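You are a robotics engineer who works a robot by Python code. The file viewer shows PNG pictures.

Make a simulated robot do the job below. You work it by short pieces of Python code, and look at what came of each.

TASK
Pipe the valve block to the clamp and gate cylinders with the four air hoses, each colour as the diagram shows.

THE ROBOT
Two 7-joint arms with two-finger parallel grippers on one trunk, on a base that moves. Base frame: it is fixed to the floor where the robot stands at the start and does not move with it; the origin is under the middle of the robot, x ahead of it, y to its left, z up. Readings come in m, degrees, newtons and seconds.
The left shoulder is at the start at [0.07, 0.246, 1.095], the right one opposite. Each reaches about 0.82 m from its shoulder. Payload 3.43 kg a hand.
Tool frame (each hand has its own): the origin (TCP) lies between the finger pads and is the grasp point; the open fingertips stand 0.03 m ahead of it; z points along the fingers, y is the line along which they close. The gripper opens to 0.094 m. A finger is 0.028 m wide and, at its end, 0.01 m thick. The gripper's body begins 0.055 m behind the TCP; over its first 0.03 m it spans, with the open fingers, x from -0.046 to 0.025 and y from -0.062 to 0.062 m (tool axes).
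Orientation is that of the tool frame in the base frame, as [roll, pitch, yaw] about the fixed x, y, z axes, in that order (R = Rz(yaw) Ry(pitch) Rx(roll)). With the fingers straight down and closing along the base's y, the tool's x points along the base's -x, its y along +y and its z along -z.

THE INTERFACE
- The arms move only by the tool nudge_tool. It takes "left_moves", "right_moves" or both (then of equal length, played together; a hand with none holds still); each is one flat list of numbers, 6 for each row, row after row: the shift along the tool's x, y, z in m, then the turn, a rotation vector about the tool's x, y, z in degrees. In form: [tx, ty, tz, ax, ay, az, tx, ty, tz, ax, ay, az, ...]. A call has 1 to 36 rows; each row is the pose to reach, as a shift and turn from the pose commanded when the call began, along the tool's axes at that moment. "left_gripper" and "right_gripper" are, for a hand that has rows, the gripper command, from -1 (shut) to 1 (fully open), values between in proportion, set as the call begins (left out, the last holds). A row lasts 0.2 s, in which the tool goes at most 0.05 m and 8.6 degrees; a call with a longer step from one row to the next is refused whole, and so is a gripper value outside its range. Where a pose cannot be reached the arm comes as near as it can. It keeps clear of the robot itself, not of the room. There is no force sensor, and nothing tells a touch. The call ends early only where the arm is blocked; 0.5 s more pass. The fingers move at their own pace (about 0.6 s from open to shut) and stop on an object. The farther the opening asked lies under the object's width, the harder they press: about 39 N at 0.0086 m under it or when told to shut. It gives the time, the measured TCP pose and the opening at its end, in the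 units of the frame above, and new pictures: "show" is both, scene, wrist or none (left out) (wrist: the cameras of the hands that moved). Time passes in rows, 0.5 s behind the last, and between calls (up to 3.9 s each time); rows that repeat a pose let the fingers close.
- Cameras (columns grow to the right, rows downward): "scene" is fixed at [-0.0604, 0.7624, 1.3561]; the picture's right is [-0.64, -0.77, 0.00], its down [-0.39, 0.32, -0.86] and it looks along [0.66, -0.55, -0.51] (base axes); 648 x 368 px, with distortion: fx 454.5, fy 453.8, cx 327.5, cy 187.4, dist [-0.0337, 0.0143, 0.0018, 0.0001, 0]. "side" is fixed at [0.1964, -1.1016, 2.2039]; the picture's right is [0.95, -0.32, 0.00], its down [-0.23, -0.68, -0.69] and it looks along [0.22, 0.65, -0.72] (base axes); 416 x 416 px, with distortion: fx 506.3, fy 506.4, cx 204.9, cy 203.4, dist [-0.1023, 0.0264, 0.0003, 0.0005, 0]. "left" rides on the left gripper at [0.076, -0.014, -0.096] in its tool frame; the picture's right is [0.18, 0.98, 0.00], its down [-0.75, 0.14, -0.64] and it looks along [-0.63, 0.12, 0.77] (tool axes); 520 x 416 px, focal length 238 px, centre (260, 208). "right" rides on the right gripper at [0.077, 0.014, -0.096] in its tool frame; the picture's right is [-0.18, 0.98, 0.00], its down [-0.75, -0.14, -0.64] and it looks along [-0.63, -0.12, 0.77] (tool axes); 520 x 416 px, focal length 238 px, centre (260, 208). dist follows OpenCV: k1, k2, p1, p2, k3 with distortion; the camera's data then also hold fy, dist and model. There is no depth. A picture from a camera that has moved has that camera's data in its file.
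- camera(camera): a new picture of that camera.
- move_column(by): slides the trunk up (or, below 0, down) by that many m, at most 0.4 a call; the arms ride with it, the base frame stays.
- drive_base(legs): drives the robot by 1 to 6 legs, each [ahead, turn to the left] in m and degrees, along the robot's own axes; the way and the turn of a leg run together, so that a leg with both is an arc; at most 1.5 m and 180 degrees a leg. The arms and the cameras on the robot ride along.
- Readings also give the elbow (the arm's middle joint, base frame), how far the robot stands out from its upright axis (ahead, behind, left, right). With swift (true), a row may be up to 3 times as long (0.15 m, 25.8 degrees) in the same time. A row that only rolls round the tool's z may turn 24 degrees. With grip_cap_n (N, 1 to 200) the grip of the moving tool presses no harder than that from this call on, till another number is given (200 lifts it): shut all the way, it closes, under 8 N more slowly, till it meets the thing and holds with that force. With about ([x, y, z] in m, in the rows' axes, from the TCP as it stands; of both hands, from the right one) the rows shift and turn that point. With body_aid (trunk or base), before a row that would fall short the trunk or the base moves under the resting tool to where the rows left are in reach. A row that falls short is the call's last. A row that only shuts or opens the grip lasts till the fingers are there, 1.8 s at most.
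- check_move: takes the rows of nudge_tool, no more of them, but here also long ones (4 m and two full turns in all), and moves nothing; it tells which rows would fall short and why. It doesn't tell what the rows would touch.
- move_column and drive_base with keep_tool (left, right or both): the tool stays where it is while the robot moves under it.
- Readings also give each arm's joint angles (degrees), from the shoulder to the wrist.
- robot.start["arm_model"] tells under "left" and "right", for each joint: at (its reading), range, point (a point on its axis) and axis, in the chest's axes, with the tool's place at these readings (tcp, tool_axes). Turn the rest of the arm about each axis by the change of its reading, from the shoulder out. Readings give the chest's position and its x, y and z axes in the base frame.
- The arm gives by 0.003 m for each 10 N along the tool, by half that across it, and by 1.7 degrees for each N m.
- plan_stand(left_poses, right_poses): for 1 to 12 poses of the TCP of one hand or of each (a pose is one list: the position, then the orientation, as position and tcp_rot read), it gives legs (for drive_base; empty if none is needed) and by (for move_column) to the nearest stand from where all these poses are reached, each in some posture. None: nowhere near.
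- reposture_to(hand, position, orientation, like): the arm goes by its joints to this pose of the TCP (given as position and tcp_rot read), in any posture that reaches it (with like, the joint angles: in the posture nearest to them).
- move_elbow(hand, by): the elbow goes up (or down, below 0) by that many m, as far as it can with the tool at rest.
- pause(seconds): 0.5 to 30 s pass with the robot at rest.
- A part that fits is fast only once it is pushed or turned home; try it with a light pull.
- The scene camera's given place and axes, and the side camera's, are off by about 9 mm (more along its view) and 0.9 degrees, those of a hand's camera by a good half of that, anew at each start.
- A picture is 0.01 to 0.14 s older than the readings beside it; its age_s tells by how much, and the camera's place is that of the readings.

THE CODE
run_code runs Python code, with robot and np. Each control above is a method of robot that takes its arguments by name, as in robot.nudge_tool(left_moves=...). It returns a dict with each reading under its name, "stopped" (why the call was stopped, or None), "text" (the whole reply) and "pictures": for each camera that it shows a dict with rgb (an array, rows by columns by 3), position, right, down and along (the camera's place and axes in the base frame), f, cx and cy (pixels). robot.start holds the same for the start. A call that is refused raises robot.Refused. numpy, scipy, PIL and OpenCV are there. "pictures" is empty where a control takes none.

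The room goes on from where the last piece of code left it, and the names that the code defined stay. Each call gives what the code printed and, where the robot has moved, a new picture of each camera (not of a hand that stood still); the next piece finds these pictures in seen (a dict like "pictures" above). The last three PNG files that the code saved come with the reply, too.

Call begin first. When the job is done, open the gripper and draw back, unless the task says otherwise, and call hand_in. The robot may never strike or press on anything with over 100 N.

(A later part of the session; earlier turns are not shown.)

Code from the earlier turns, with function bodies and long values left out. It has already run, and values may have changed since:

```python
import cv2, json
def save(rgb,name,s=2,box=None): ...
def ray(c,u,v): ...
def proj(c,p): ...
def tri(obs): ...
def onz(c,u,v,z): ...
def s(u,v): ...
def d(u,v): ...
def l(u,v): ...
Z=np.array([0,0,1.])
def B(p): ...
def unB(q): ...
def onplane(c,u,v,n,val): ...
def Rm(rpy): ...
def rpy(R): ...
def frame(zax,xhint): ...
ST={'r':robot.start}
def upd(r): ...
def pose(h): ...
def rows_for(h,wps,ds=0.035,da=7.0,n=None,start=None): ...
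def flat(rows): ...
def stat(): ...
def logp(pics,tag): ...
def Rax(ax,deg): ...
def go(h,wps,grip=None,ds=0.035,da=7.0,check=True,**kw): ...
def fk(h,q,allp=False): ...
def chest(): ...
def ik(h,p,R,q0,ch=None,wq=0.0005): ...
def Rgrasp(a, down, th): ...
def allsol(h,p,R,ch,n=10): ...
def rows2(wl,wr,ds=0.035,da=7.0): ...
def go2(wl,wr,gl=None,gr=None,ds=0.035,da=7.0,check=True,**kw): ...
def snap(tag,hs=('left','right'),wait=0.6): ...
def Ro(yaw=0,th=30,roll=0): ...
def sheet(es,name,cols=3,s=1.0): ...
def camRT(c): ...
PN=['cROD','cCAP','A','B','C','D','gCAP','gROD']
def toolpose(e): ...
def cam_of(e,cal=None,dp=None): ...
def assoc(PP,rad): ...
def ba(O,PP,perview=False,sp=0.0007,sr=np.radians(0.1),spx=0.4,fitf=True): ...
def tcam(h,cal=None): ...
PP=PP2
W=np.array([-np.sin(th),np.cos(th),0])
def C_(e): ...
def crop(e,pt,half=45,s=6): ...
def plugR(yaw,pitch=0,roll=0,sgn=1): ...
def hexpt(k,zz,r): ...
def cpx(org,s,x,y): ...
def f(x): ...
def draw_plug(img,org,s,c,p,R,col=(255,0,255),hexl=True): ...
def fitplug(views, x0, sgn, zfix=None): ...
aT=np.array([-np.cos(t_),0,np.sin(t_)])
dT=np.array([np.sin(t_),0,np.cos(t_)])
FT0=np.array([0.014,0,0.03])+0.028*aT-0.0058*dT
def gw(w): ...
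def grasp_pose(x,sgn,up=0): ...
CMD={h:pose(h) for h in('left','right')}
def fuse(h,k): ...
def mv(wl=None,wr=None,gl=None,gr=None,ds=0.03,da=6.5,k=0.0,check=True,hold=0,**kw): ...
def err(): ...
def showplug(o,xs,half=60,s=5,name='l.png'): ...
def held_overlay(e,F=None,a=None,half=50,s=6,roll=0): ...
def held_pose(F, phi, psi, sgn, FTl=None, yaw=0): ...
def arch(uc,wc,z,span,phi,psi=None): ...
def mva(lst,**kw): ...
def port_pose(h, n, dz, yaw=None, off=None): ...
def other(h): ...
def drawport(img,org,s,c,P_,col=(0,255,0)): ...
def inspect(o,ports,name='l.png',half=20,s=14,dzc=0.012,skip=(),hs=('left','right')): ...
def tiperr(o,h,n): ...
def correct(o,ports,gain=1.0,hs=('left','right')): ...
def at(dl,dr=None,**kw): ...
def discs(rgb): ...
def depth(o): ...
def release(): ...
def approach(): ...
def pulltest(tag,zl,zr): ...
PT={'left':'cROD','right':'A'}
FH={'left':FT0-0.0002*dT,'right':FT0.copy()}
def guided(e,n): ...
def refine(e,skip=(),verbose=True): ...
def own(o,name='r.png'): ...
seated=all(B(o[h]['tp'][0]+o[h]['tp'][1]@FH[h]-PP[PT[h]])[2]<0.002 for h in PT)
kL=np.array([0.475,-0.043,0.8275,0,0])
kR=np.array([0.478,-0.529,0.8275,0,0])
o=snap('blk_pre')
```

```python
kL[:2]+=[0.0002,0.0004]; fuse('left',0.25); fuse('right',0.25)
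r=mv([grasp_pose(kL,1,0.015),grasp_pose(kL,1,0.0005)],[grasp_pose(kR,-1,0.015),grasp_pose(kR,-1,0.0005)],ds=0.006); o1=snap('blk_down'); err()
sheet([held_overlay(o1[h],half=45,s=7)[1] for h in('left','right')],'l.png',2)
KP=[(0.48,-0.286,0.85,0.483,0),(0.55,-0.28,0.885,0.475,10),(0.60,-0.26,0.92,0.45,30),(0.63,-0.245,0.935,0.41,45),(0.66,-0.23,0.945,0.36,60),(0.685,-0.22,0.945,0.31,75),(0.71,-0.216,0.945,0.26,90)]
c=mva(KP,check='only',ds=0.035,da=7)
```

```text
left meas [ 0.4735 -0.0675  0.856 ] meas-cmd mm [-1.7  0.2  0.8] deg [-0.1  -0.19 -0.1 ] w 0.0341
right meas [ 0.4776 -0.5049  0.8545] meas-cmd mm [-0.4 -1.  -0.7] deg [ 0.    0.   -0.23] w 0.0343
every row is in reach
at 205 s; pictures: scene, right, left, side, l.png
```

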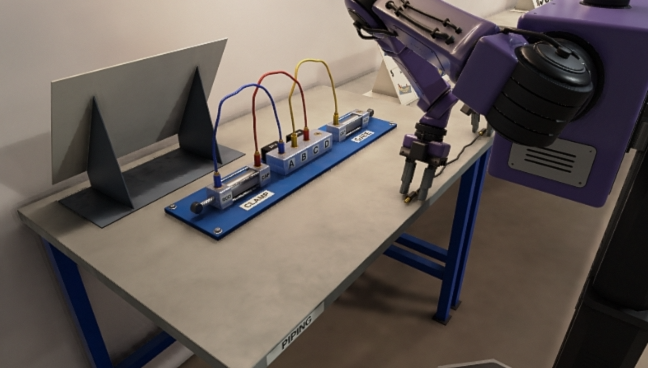

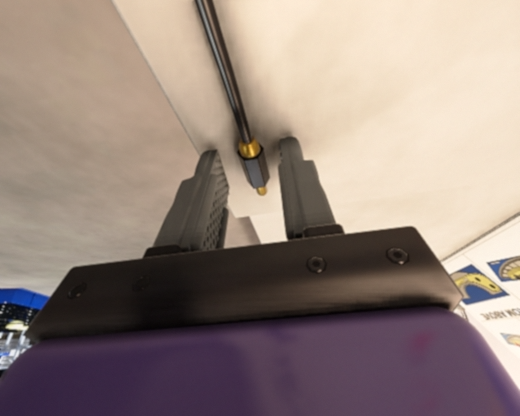

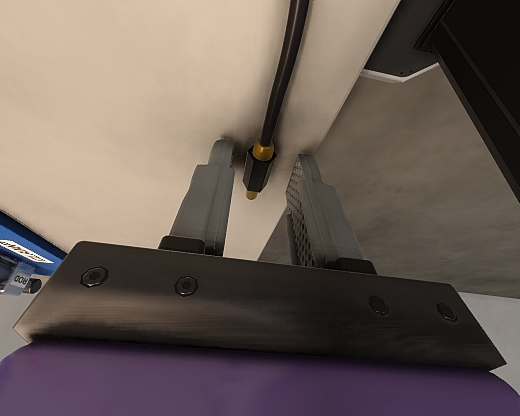

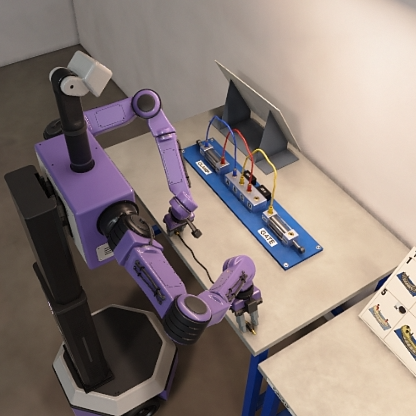

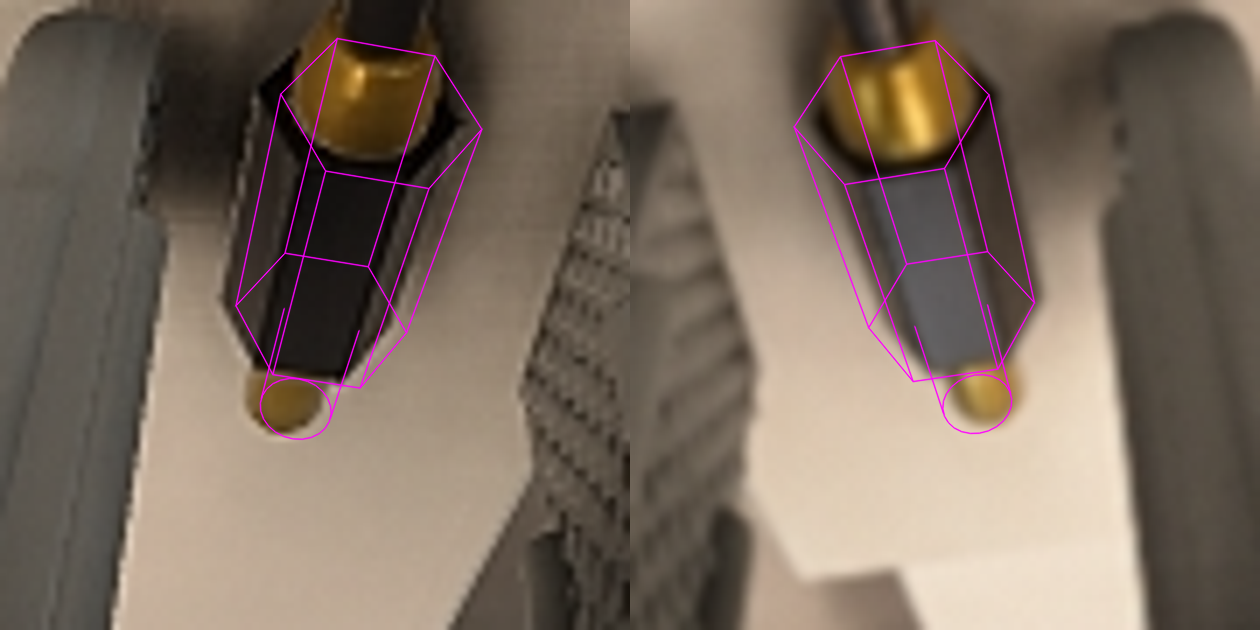

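```python
kL[:2]+=[0.0012,-0.0004]; kR[:2]+=[0.0006,0.0006]
r=mv([grasp_pose(kL,1,0.0002)],[grasp_pose(kR,-1,0.0002)],hold=1)
r=mv([CMD['left']],[CMD['right']],gl=-1,gr=-1,hold=4); err()
assert 0.012<ST['r']['left_gripper_width']<0.017 and 0.012<ST['r']['right_gripper_width']<0.017
r=mv([grasp_pose(kL,1,0.02)],[grasp_pose(kR,-1,0.02)],ds=0.01)
r=mva(KP[1:5],ds=0.02,da=5)
r=mva(KP[5:],ds=0.02,da=5); err(); stat()
fuse('left',0.25); fuse('right',0.25)
PT={'left':'D','right':'gROD'}; FREE=['D','gROD']; OFF={'left':np.zeros(3),'right':np.zeros(3)}; FH={'left':FT0-0.0003*dT,'right':FT0-0.0006*dT}
approach(); o=snap('blk_hover'); err(); inspect(o,PT,half=24,s=13); own(o)
```

```text
left meas [ 0.4748 -0.0676  0.8551] meas-cmd mm [-1.6  0.5  0.2] deg [-0.1  -0.19 -0.1 ] w 0.0146
right meas [ 0.4782 -0.5035  0.8546] meas-cmd mm [-0.4 -0.2 -0.3] deg [ 0.    0.   -0.23] w 0.0145
left meas [ 0.681  -0.0855  0.9709] meas-cmd mm [-1.8  0.5  0.8] deg [ 0.   -0.3   0.07] w 0.0146
right meas [ 0.6815 -0.3448  0.9705] meas-cmd mm [-1.3  1.2  0.4] deg [ 0.03  0.1  -0.14] w 0.0145
left B [ 0.681  -0.0855  0.9709] z [ 0.941  0.001 -0.337] x [0.337 0.    0.941] w 0.0146 q [100.0, 2.8, 55.3, 104.5, -9.2, 102.0, 94.1] elb [0.509 0.19  1.229]
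right B [ 0.6815 -0.3448  0.9705] z [ 0.939 -0.002 -0.344] x [ 0.344 -0.001  0.939] w 0.0145 q [99.9, 77.9, 48.8, 128.9, -29.4, 59.5, 91.0] elb [ 0.311 -0.572  1.188]
t 215.0 base [ 0.1533 -0.0488] 13.7 chest z 1.1937 [-0.774, 0.066]
left meas [ 0.7638 -0.1039  0.9276] meas-cmd mm [ 0.4 -0.4 -1.8] deg [ 0.03 -0.01 -0.04] w 0.0146
right meas [ 0.7644 -0.329   0.9295] meas-cmd mm [ 0.8  0.1 -0.1] deg [-0.03 -0.01  0.17] w 0.0145
left ['gROD'] shift mm [ 0.8 -0.2  0.8] res [ 0.  -0.1]
right ['D'] shift mm [0.2 0.2 0.5] res [-0. -0.]
left tip-port mm [ 0.4 -0.4 10.9] F-port [ 0.4 -0.4 26.4] axis [-0.  0. -1.]
  seen by right (47, 123) crop px per mm: along tool fwd [12.8 -8.1] down [12.3 10.3] tool y [4.1 6.1]
right tip-port mm [ 0.4 -0.1 12.3] F-port [ 0.4 -0.1 27.8] axis [ 0.001  0.    -1.   ]
  seen by left (421, 126) crop px per mm: along tool fwd [-12.8  -8.4] down [-12.7  10.4] tool y [ 4.  -6.1]
at 219 s; pictures: scene, right, left, side, l.png, r.png
```

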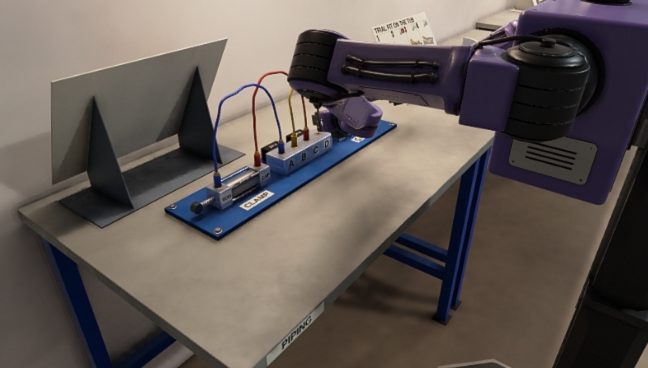

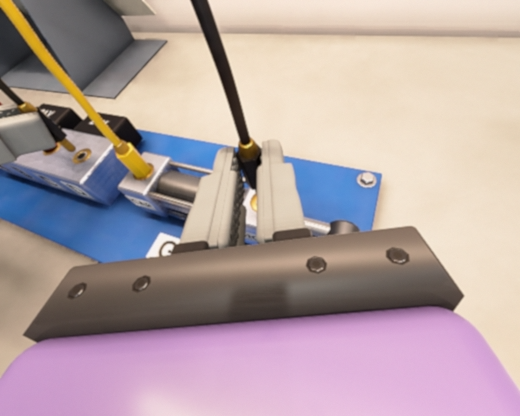

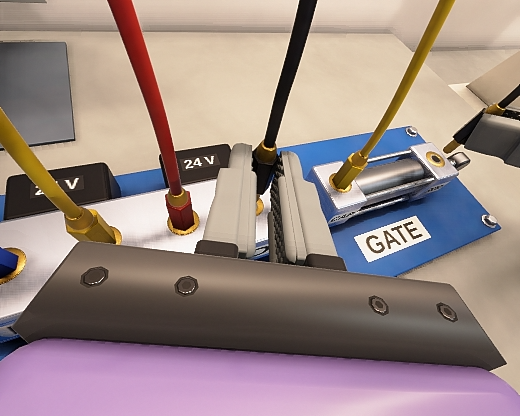

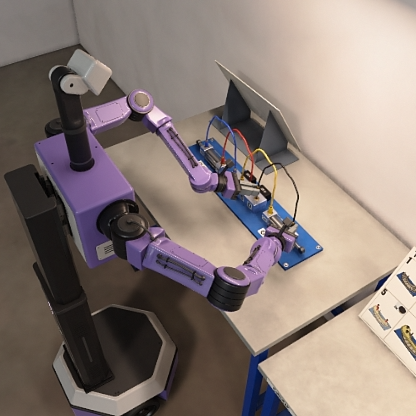

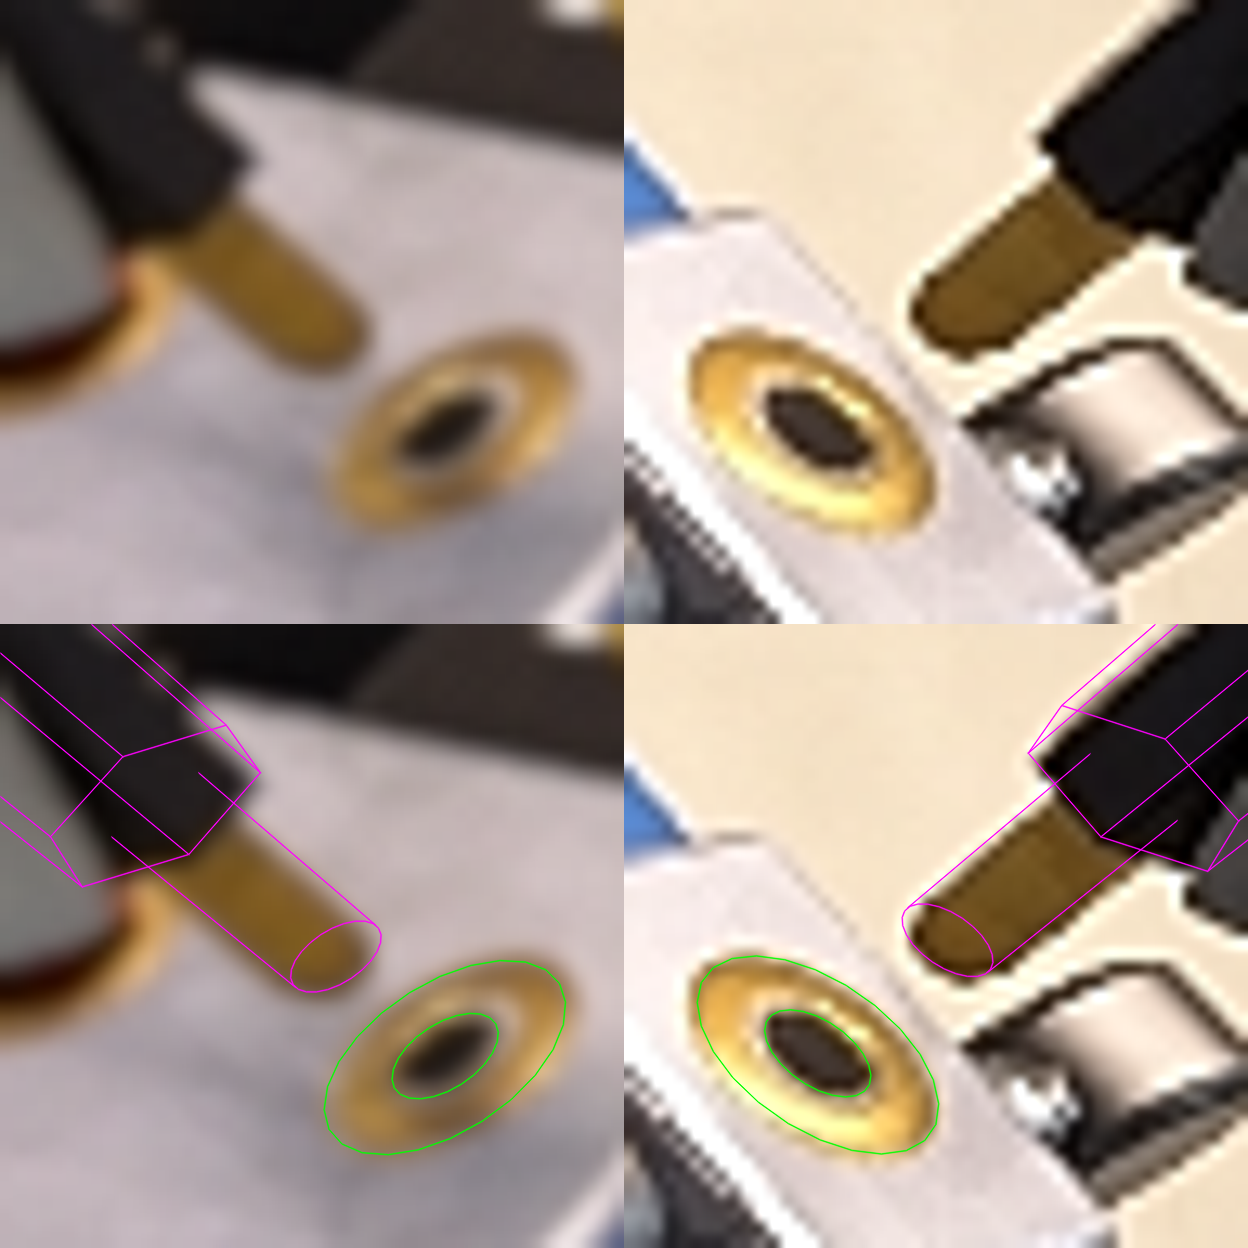

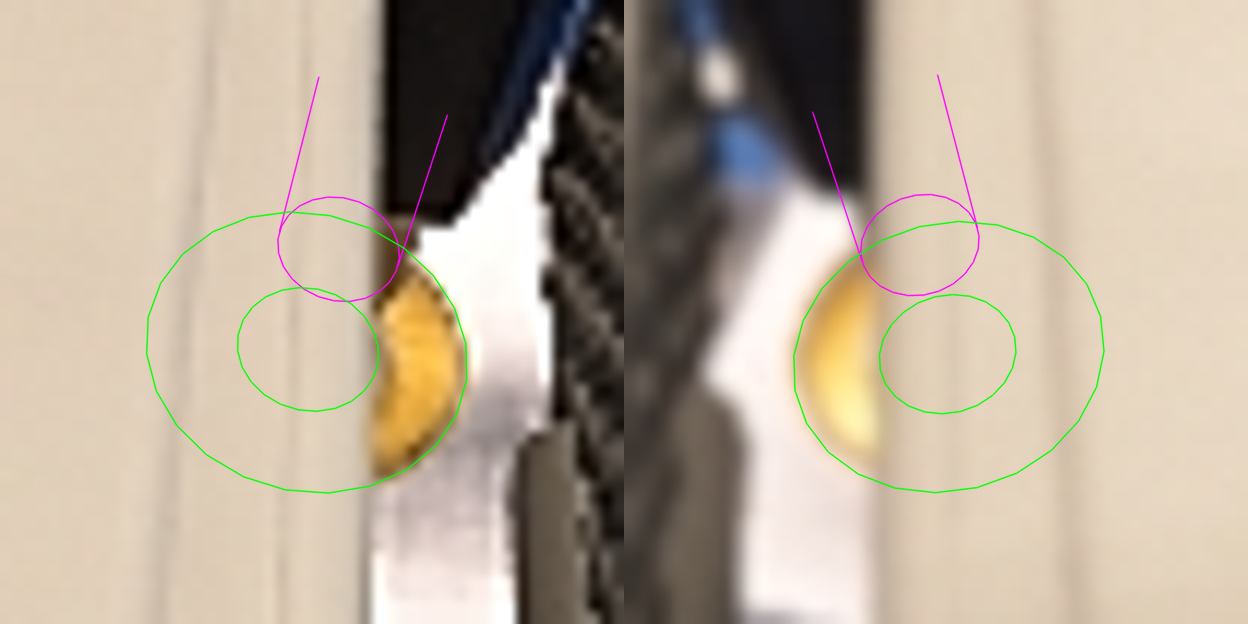

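```python
FH['left']=FT0-0.001*dT+0.0002*aT; FH['right']=FT0-0.001*dT
OFF['left'][:2]=[0.0003,0.0002]
at(0.020,0.019); at(0.0115,0.0105,ds=0.002); o=snap('blk_in1'); err(); inspect(o,PT,half=24,s=13,dzc=0.006)
```

```text
left meas [ 0.7636 -0.103   0.9143] meas-cmd mm [-0.1  0.3  0.4] deg [-0.1  -0.29  0.06] w 0.0146
right meas [ 0.7624 -0.3298  0.9134] meas-cmd mm [-1.2 -0.6  0.3] deg [ 0.14 -0.38 -0.03] w 0.0145
left [] shift mm [0. 0. 0.] res []
right [] shift mm [0. 0. 0.] res []
left tip-port mm [-0.4  0.8 -3.6] F-port [-0.5  0.8 11.9] axis [ 0.004 -0.002 -1.   ]
  seen by right (39, 115) crop px per mm: along tool fwd [12.8 -8.2] down [12.4 10.5] tool y [4.1 6. ]
right tip-port mm [-1.7 -0.7 -4.3] F-port [-1.8 -0.7 11.2] axis [ 0.007  0.003 -1.   ]
  seen by left (429, 120) crop px per mm: along tool fwd [-12.7  -8.4] down [-12.5  10.2] tool y [ 4.  -6.1]
at 222 s; pictures: scene, right, left, side, l.png
```

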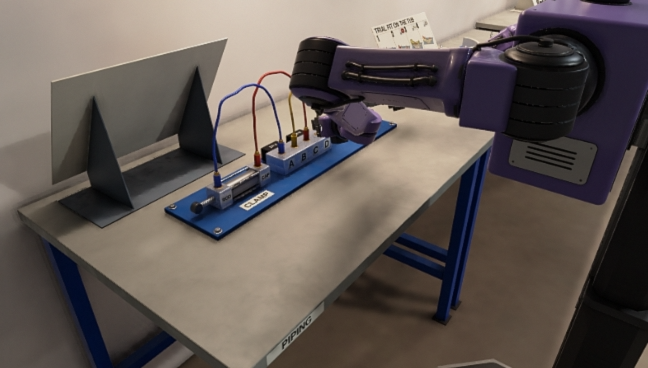

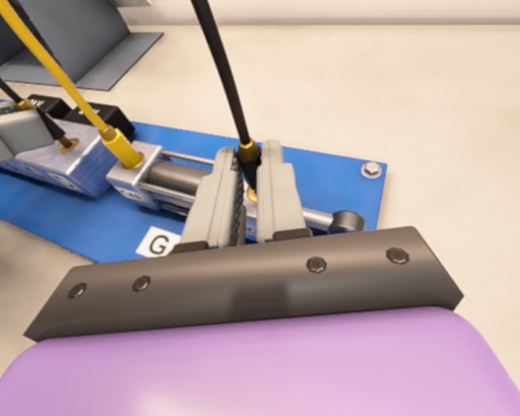

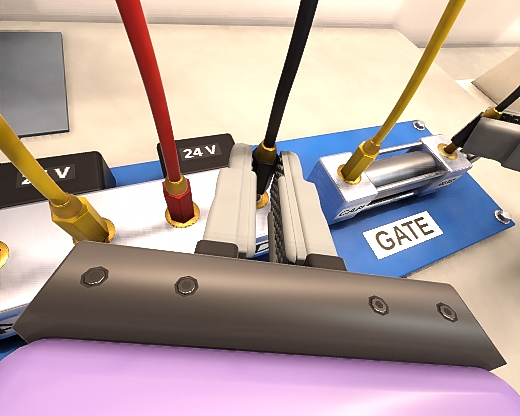

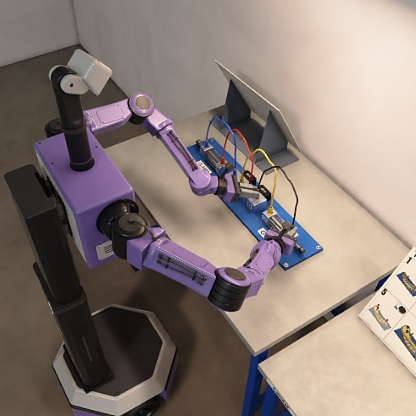

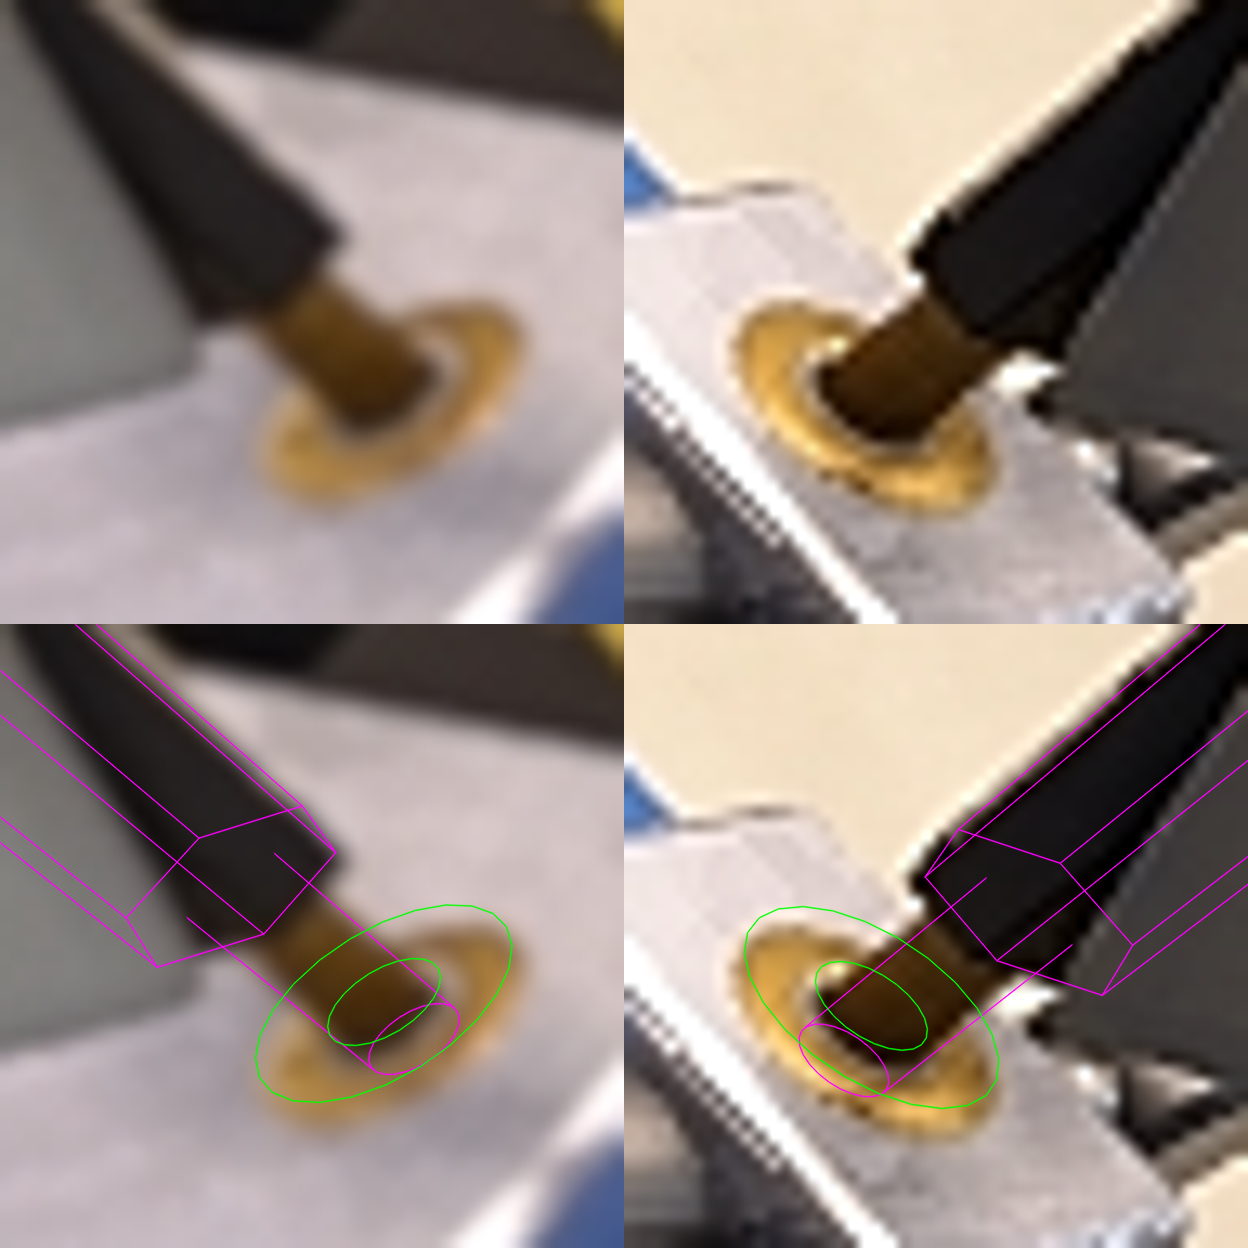

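```python
at(0.002,0.001,ds=0.002); at(-0.0072,-0.008,ds=0.0015); o=snap('blk_in2'); err(); depth(o)
seated=all(B(o[h]['tp'][0]+o[h]['tp'][1]@FH[h]-PP[PT[h]])[2]<0.002 for h in PT); print('seated',seated)
inspect(o,PT,name='r.png',half=24,s=13,dzc=0.006)
if seated: ok=pulltest('blk',0.0005,-0.0003); print(ok)
```

```text
left meas [ 0.7628 -0.1026  0.9011] meas-cmd mm [-1.   0.7  5.9] deg [-0.51 -1.31 -0.05] w 0.0146
right meas [ 0.7631 -0.3294  0.9019] meas-cmd mm [-0.5 -0.3  7.3] deg [ 0.33 -1.17 -0.2 ] w 0.0145
    left F-port mm [-0.8  1.  -0.7]    right F-port mm [-0.3 -0.7  0.4]  tilt 0.0023
seated True
left [] shift mm [0. 0. 0.] res []
right [] shift mm [0. 0. 0.] res []
left tip-port mm [ -0.4   0.9 -16.2] F-port [-0.8  1.  -0.7] axis [ 0.022 -0.008 -1.   ]
  seen by right (27, 108) crop px per mm: along tool fwd [12.6 -8.3] down [12.2 10.4] tool y [4. 6.]
right tip-port mm [  0.   -0.6 -15.1] F-port [-0.3 -0.7  0.4] axis [ 0.021  0.006 -1.   ]
  seen by left (440, 111) crop px per mm: along tool fwd [-12.6  -8.4] down [-12.4  10.5] tool y [ 3.9 -5.9]
pull
    left F-port mm [0.3 1.  0.3]    right F-port mm [-0.5 -0.4 -0.1]  tilt -0.002
left meas [ 0.7639 -0.1034  0.902 ] meas-cmd mm [ 0.2 -0.1 -4.4] deg [0.32 0.51 0.25] w 0.0146
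right meas [ 0.7643 -0.3293  0.9025] meas-cmd mm [ 0.7 -0.2 -3.3] deg [-0.08  0.51  0.04] w 0.0145
left [] shift mm [0. 0. 0.] res []
right [] shift mm [0. 0. 0.] res []
left tip-port mm [  0.2   1.1 -15.2] F-port [0.3 1.  0.3] axis [-0.009  0.005 -1.   ]
  seen by right (26, 106) crop px per mm: along tool fwd [12.9 -8.2] down [12.6 10.4] tool y [4.2 6.1]
right tip-port mm [ -0.6  -0.4 -15.6] F-port [-0.5 -0.4 -0.1] axis [-0.008 -0.001 -1.   ]
  seen by left (443, 111) crop px per mm: along tool fwd [-12.9  -8.4] down [-12.8  10.2] tool y [ 4.1 -6.2]
True
at 229 s; pictures: scene, right, left, side, r.png, l.png
```

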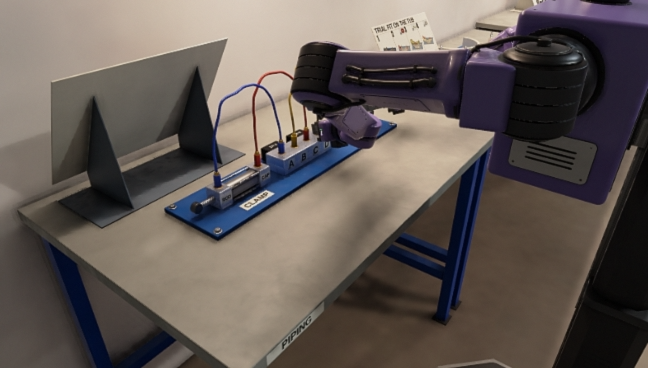

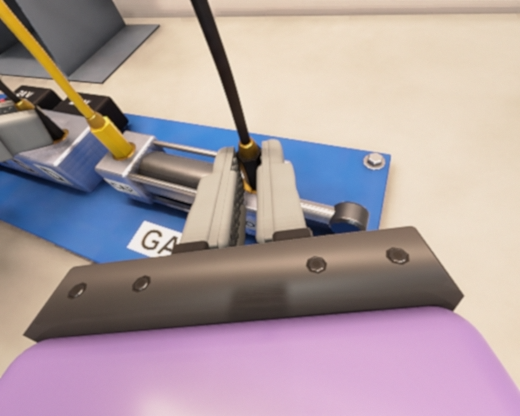

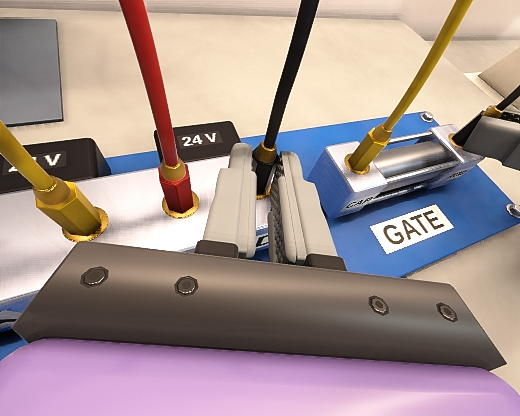

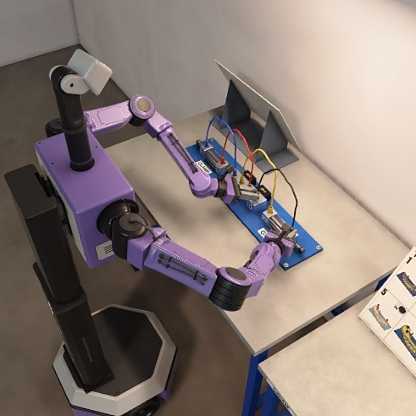

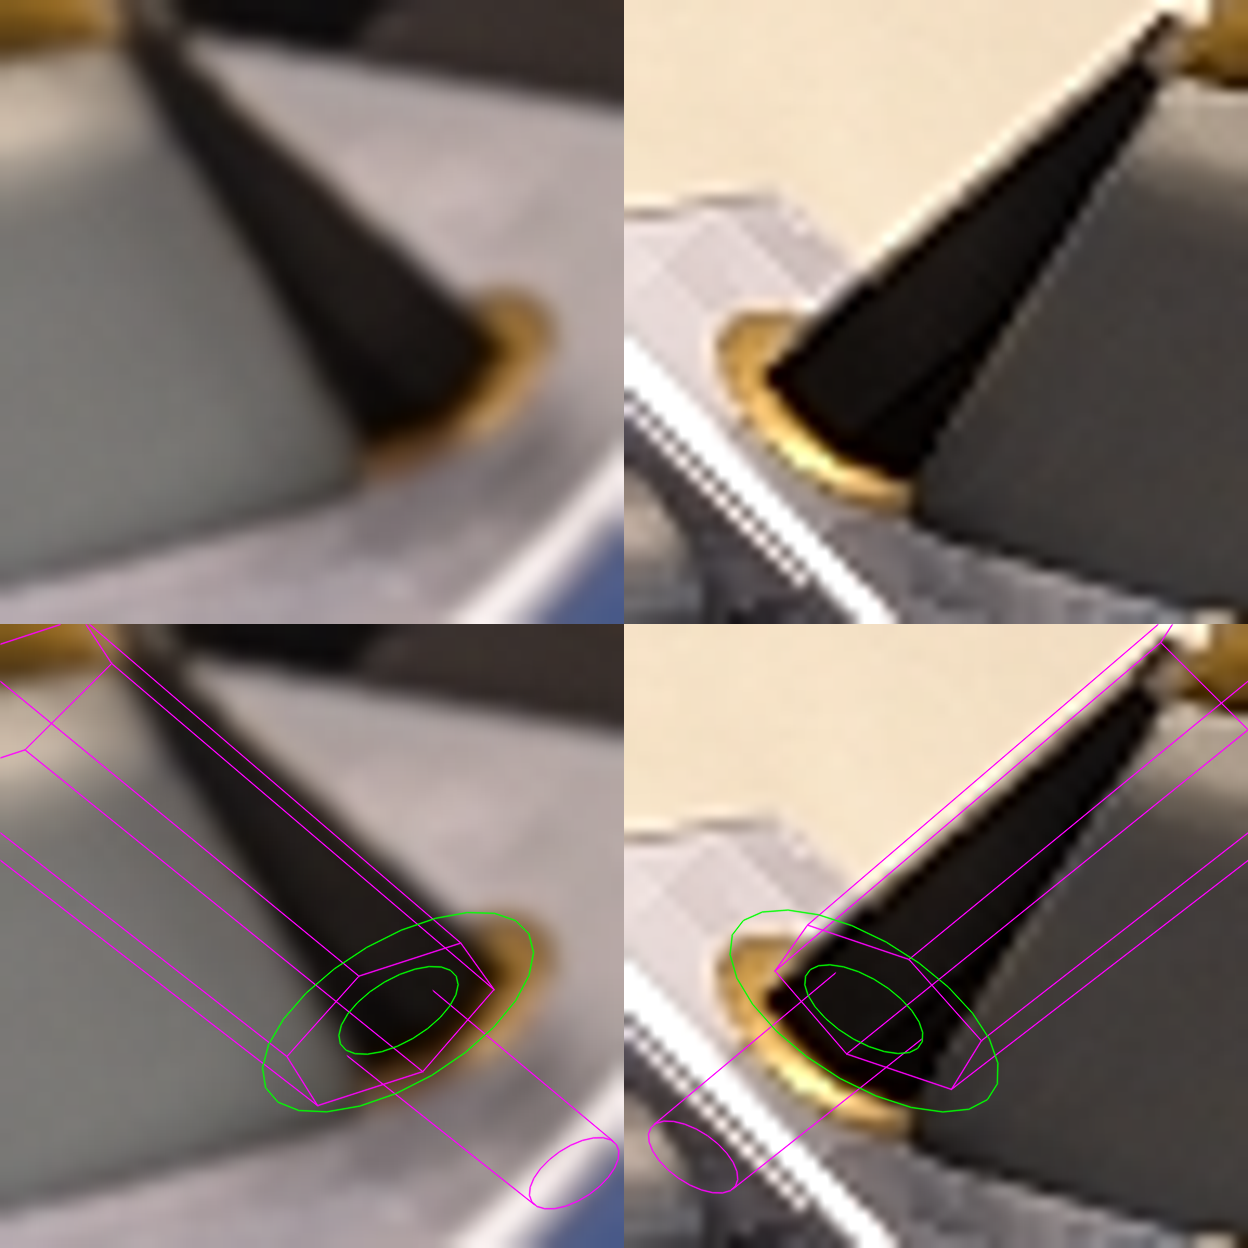

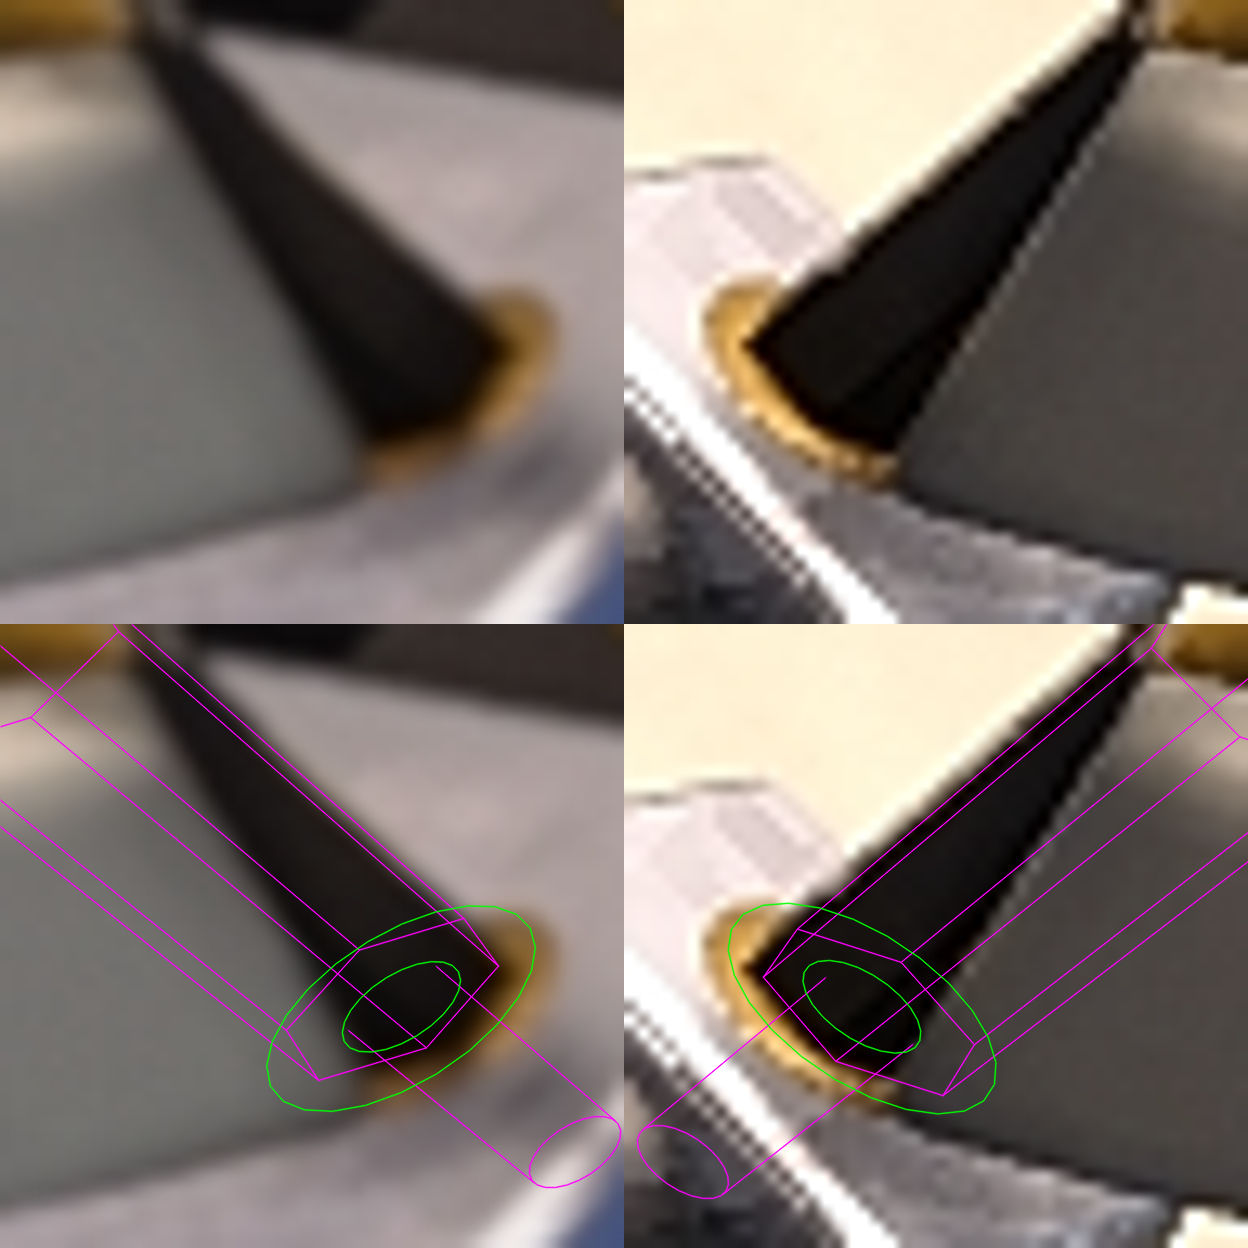

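```python
release()
r=mv([(unB([0.675,-0.07,0.95]),Ro(-15,20))],[(unB([0.675,-0.36,0.95]),Ro(15,20))],ds=0.015)
r=mv([(unB([0.68,0.10,0.93]),Ro(0,10))],[(unB([0.68,-0.20,0.93]),Ro(0,10))],gl=1,gr=1,ds=0.02)
o=snap('final',wait=3); stat()
ims=[]
for n in PN:
    h='left' if n in('cROD','cCAP','A','B') else 'right'
    a,org=crop(o[h],PP[n]+0.012*Z,36,5); draw_plug(a,org,5,C_(o[h]),PP[n]+0.0004*Z,frame(-Z,W),hexl=False) if False else None
    cv2.putText(a,n,(8,28),cv2.FONT_HERSHEY_SIMPLEX,0.9,(0,255,0),2); ims.append(a)
sheet(ims,'f.png',4); sheet([o['left'],o['right']],'l.png',2,1.6)
```

```text
left meas [ 0.7626 -0.1034  0.903 ] meas-cmd mm [-1.2 -0.1  0.8] deg [ 0.12 -0.06  0.14] w 0.0266
right meas [ 0.7641 -0.3281  0.9013] meas-cmd mm [ 0.5  1.  -0.3] deg [ 0.1  -0.29  0.07] w 0.0263
left B [0.6789 0.0995 0.9309] z [ 0.985 -0.001 -0.175] x [0.175 0.002 0.985] w 0.0935 q [98.6, 28.4, 36.0, 118.4, -43.1, 104.0, 104.4] elb [0.485 0.321 1.215]
right B [ 0.6769 -0.1991  0.9308] z [ 0.985 -0.    -0.174] x [ 0.174 -0.001  0.985] w 0.0936 q [77.0, 45.7, 59.9, 119.3, -53.2, 96.2, 87.9] elb [ 0.436 -0.484  1.135]
t 239.1 base [ 0.1533 -0.0488] 13.7 chest z 1.1985 [-0.779, 0.061]
at 239 s; pictures: scene, right, left, side, f.png, l.png
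```

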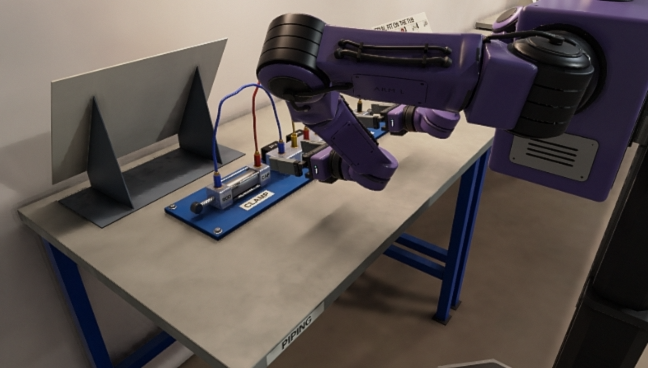

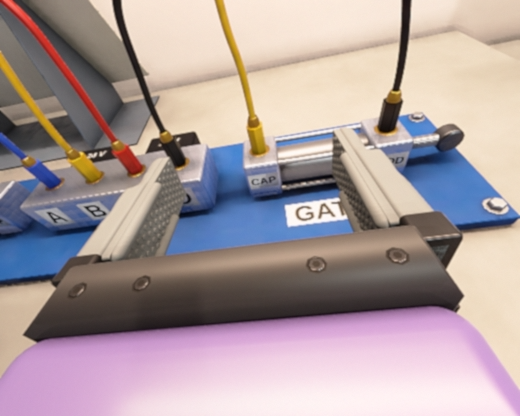

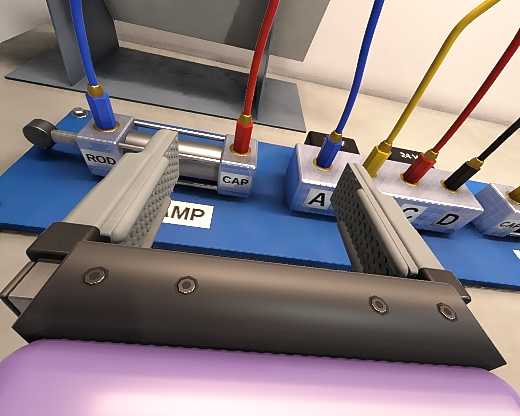

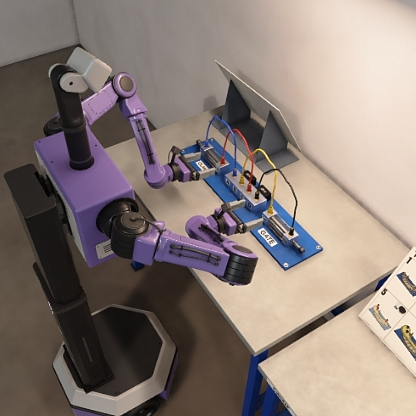

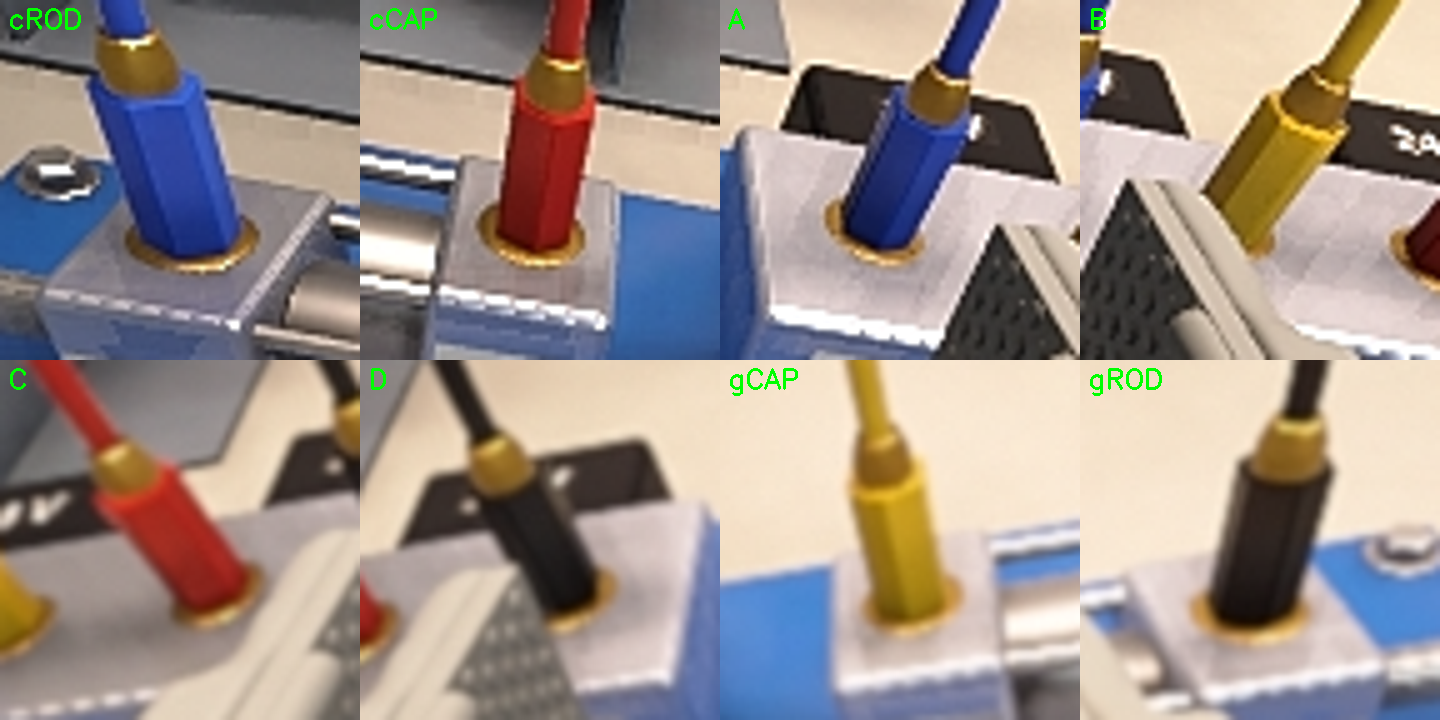

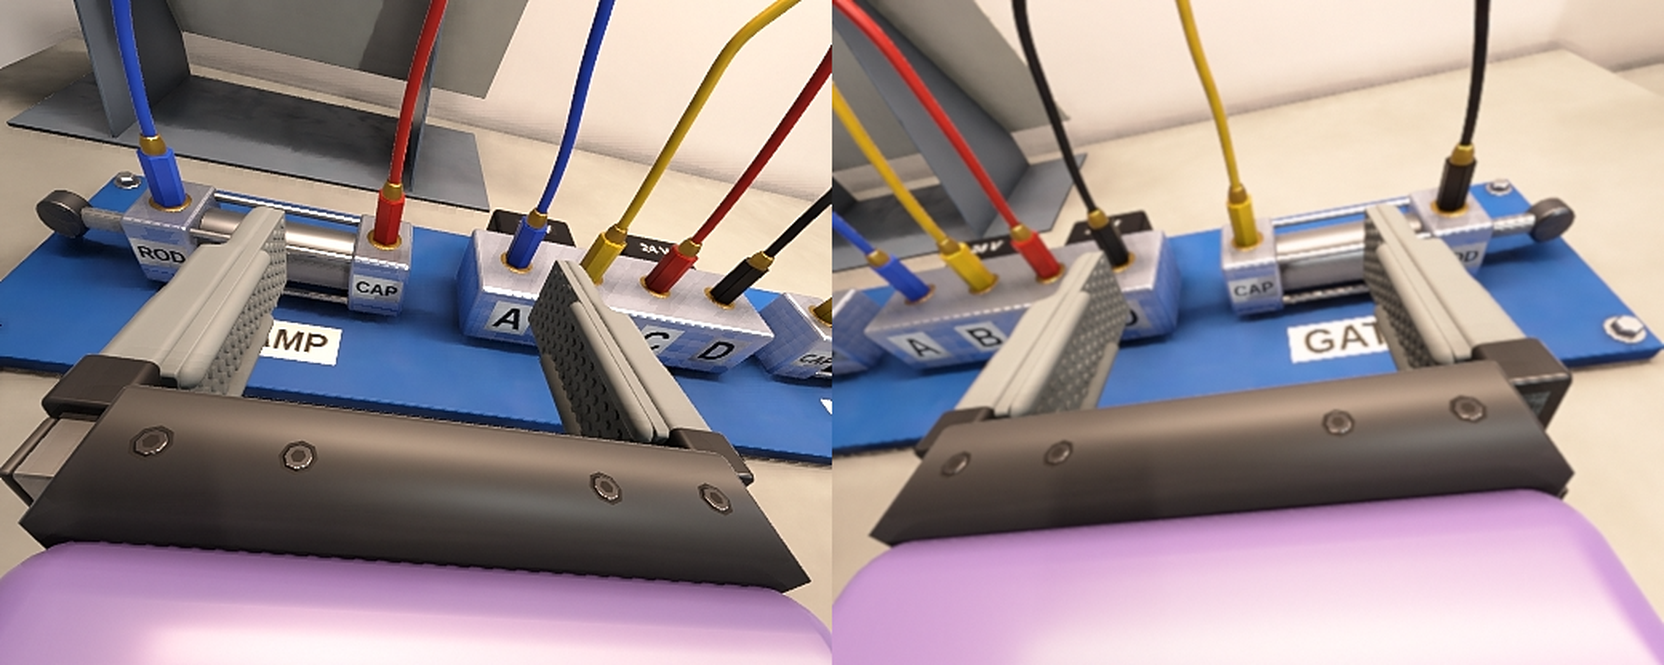

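```python
r=upd(robot.move_column(by=0.05))
r=upd(robot.drive_base(legs=[[-0.22,0]])); r=upd(robot.pause(seconds=3)); stat()
a=robot.camera(camera='scene')['pictures']['scene']; save(a['rgb'],'scene.png',2.5)
```

```text
left B [0.4609 0.0969 0.9788] z [ 0.984 -0.004 -0.177] x [0.177 0.002 0.984] w 0.0935 q [98.8, 28.5, 36.0, 118.6, -43.0, 103.9, 104.3] elb [0.264 0.321 1.263]
right B [ 0.4595 -0.2012  0.9802] z [ 0.985 -0.002 -0.175] x [ 0.175 -0.001  0.985] w 0.0936 q [77.2, 45.8, 60.0, 119.5, -53.0, 96.2, 87.8] elb [ 0.216 -0.484  1.183]
t 245.2 base [-0.0636 -0.0497] 13.3 chest z 1.2474 [-0.827, 0.013]
at 245 s; pictures: scene, right, left, side, scene.png
```

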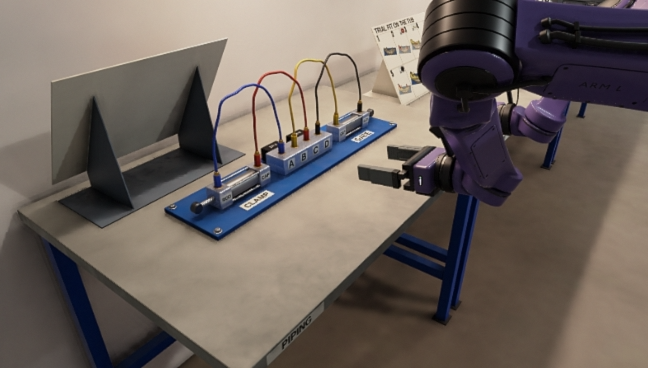

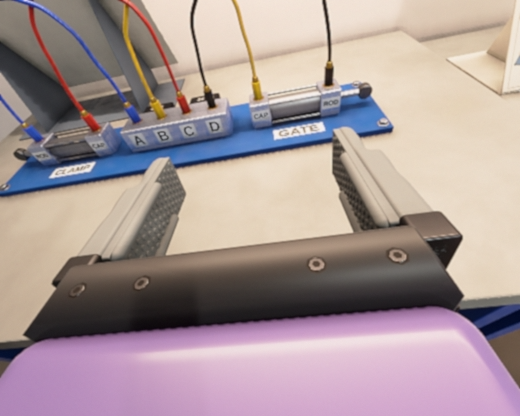

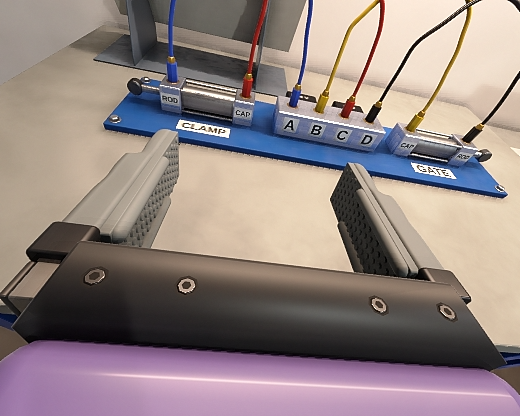

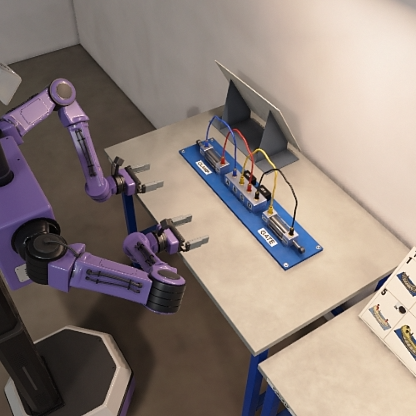

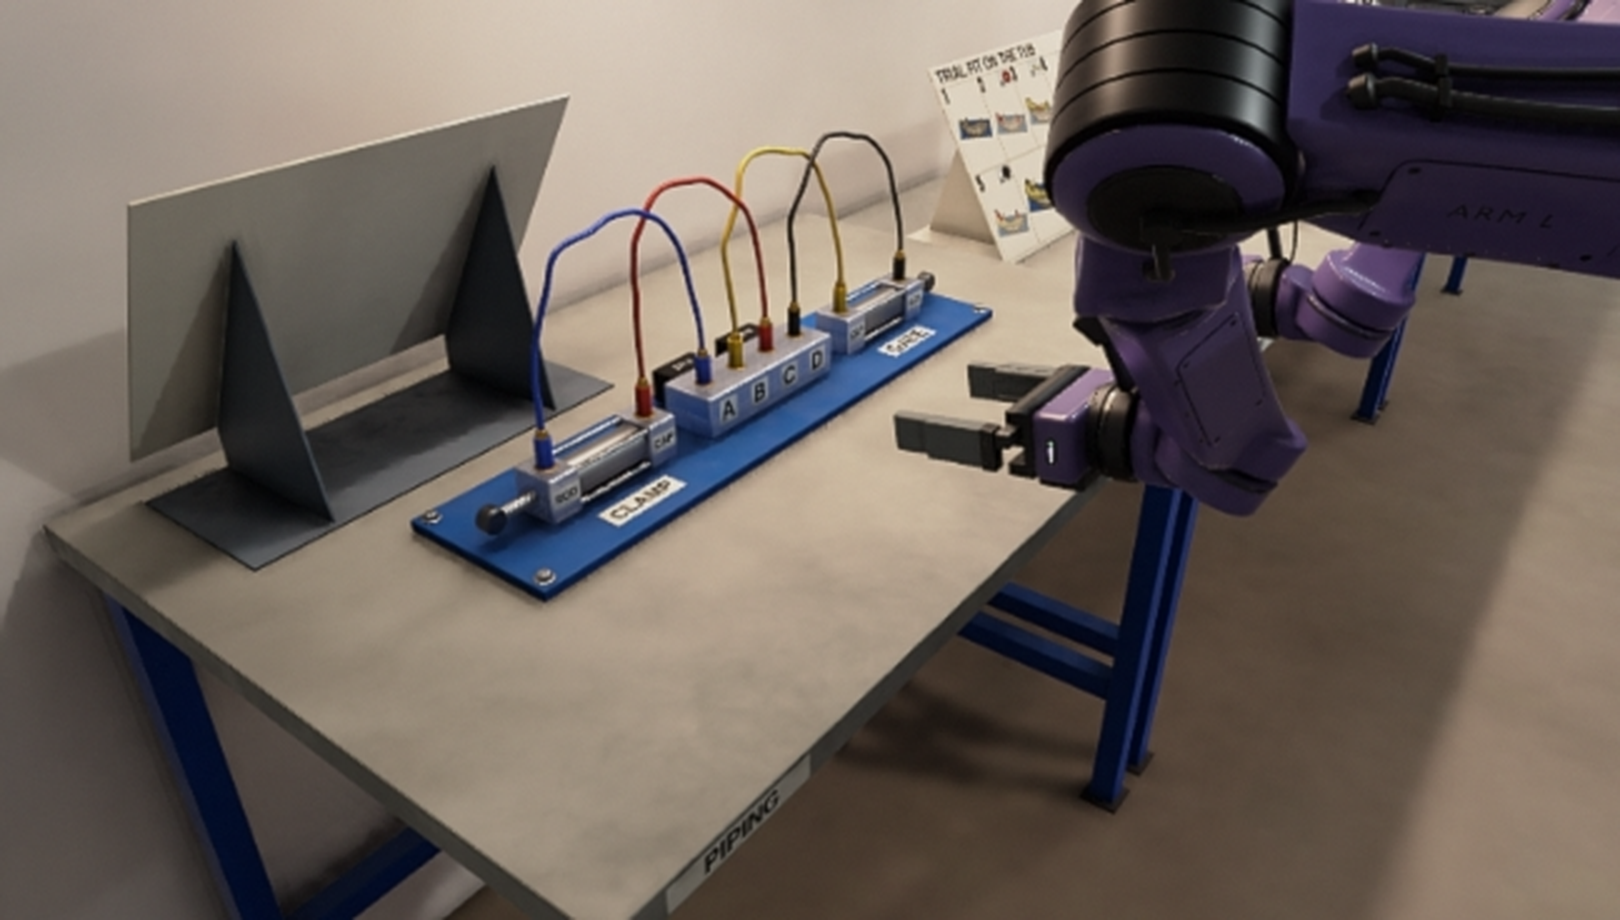

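Request:
hand_in()

```text
Handed in.
```

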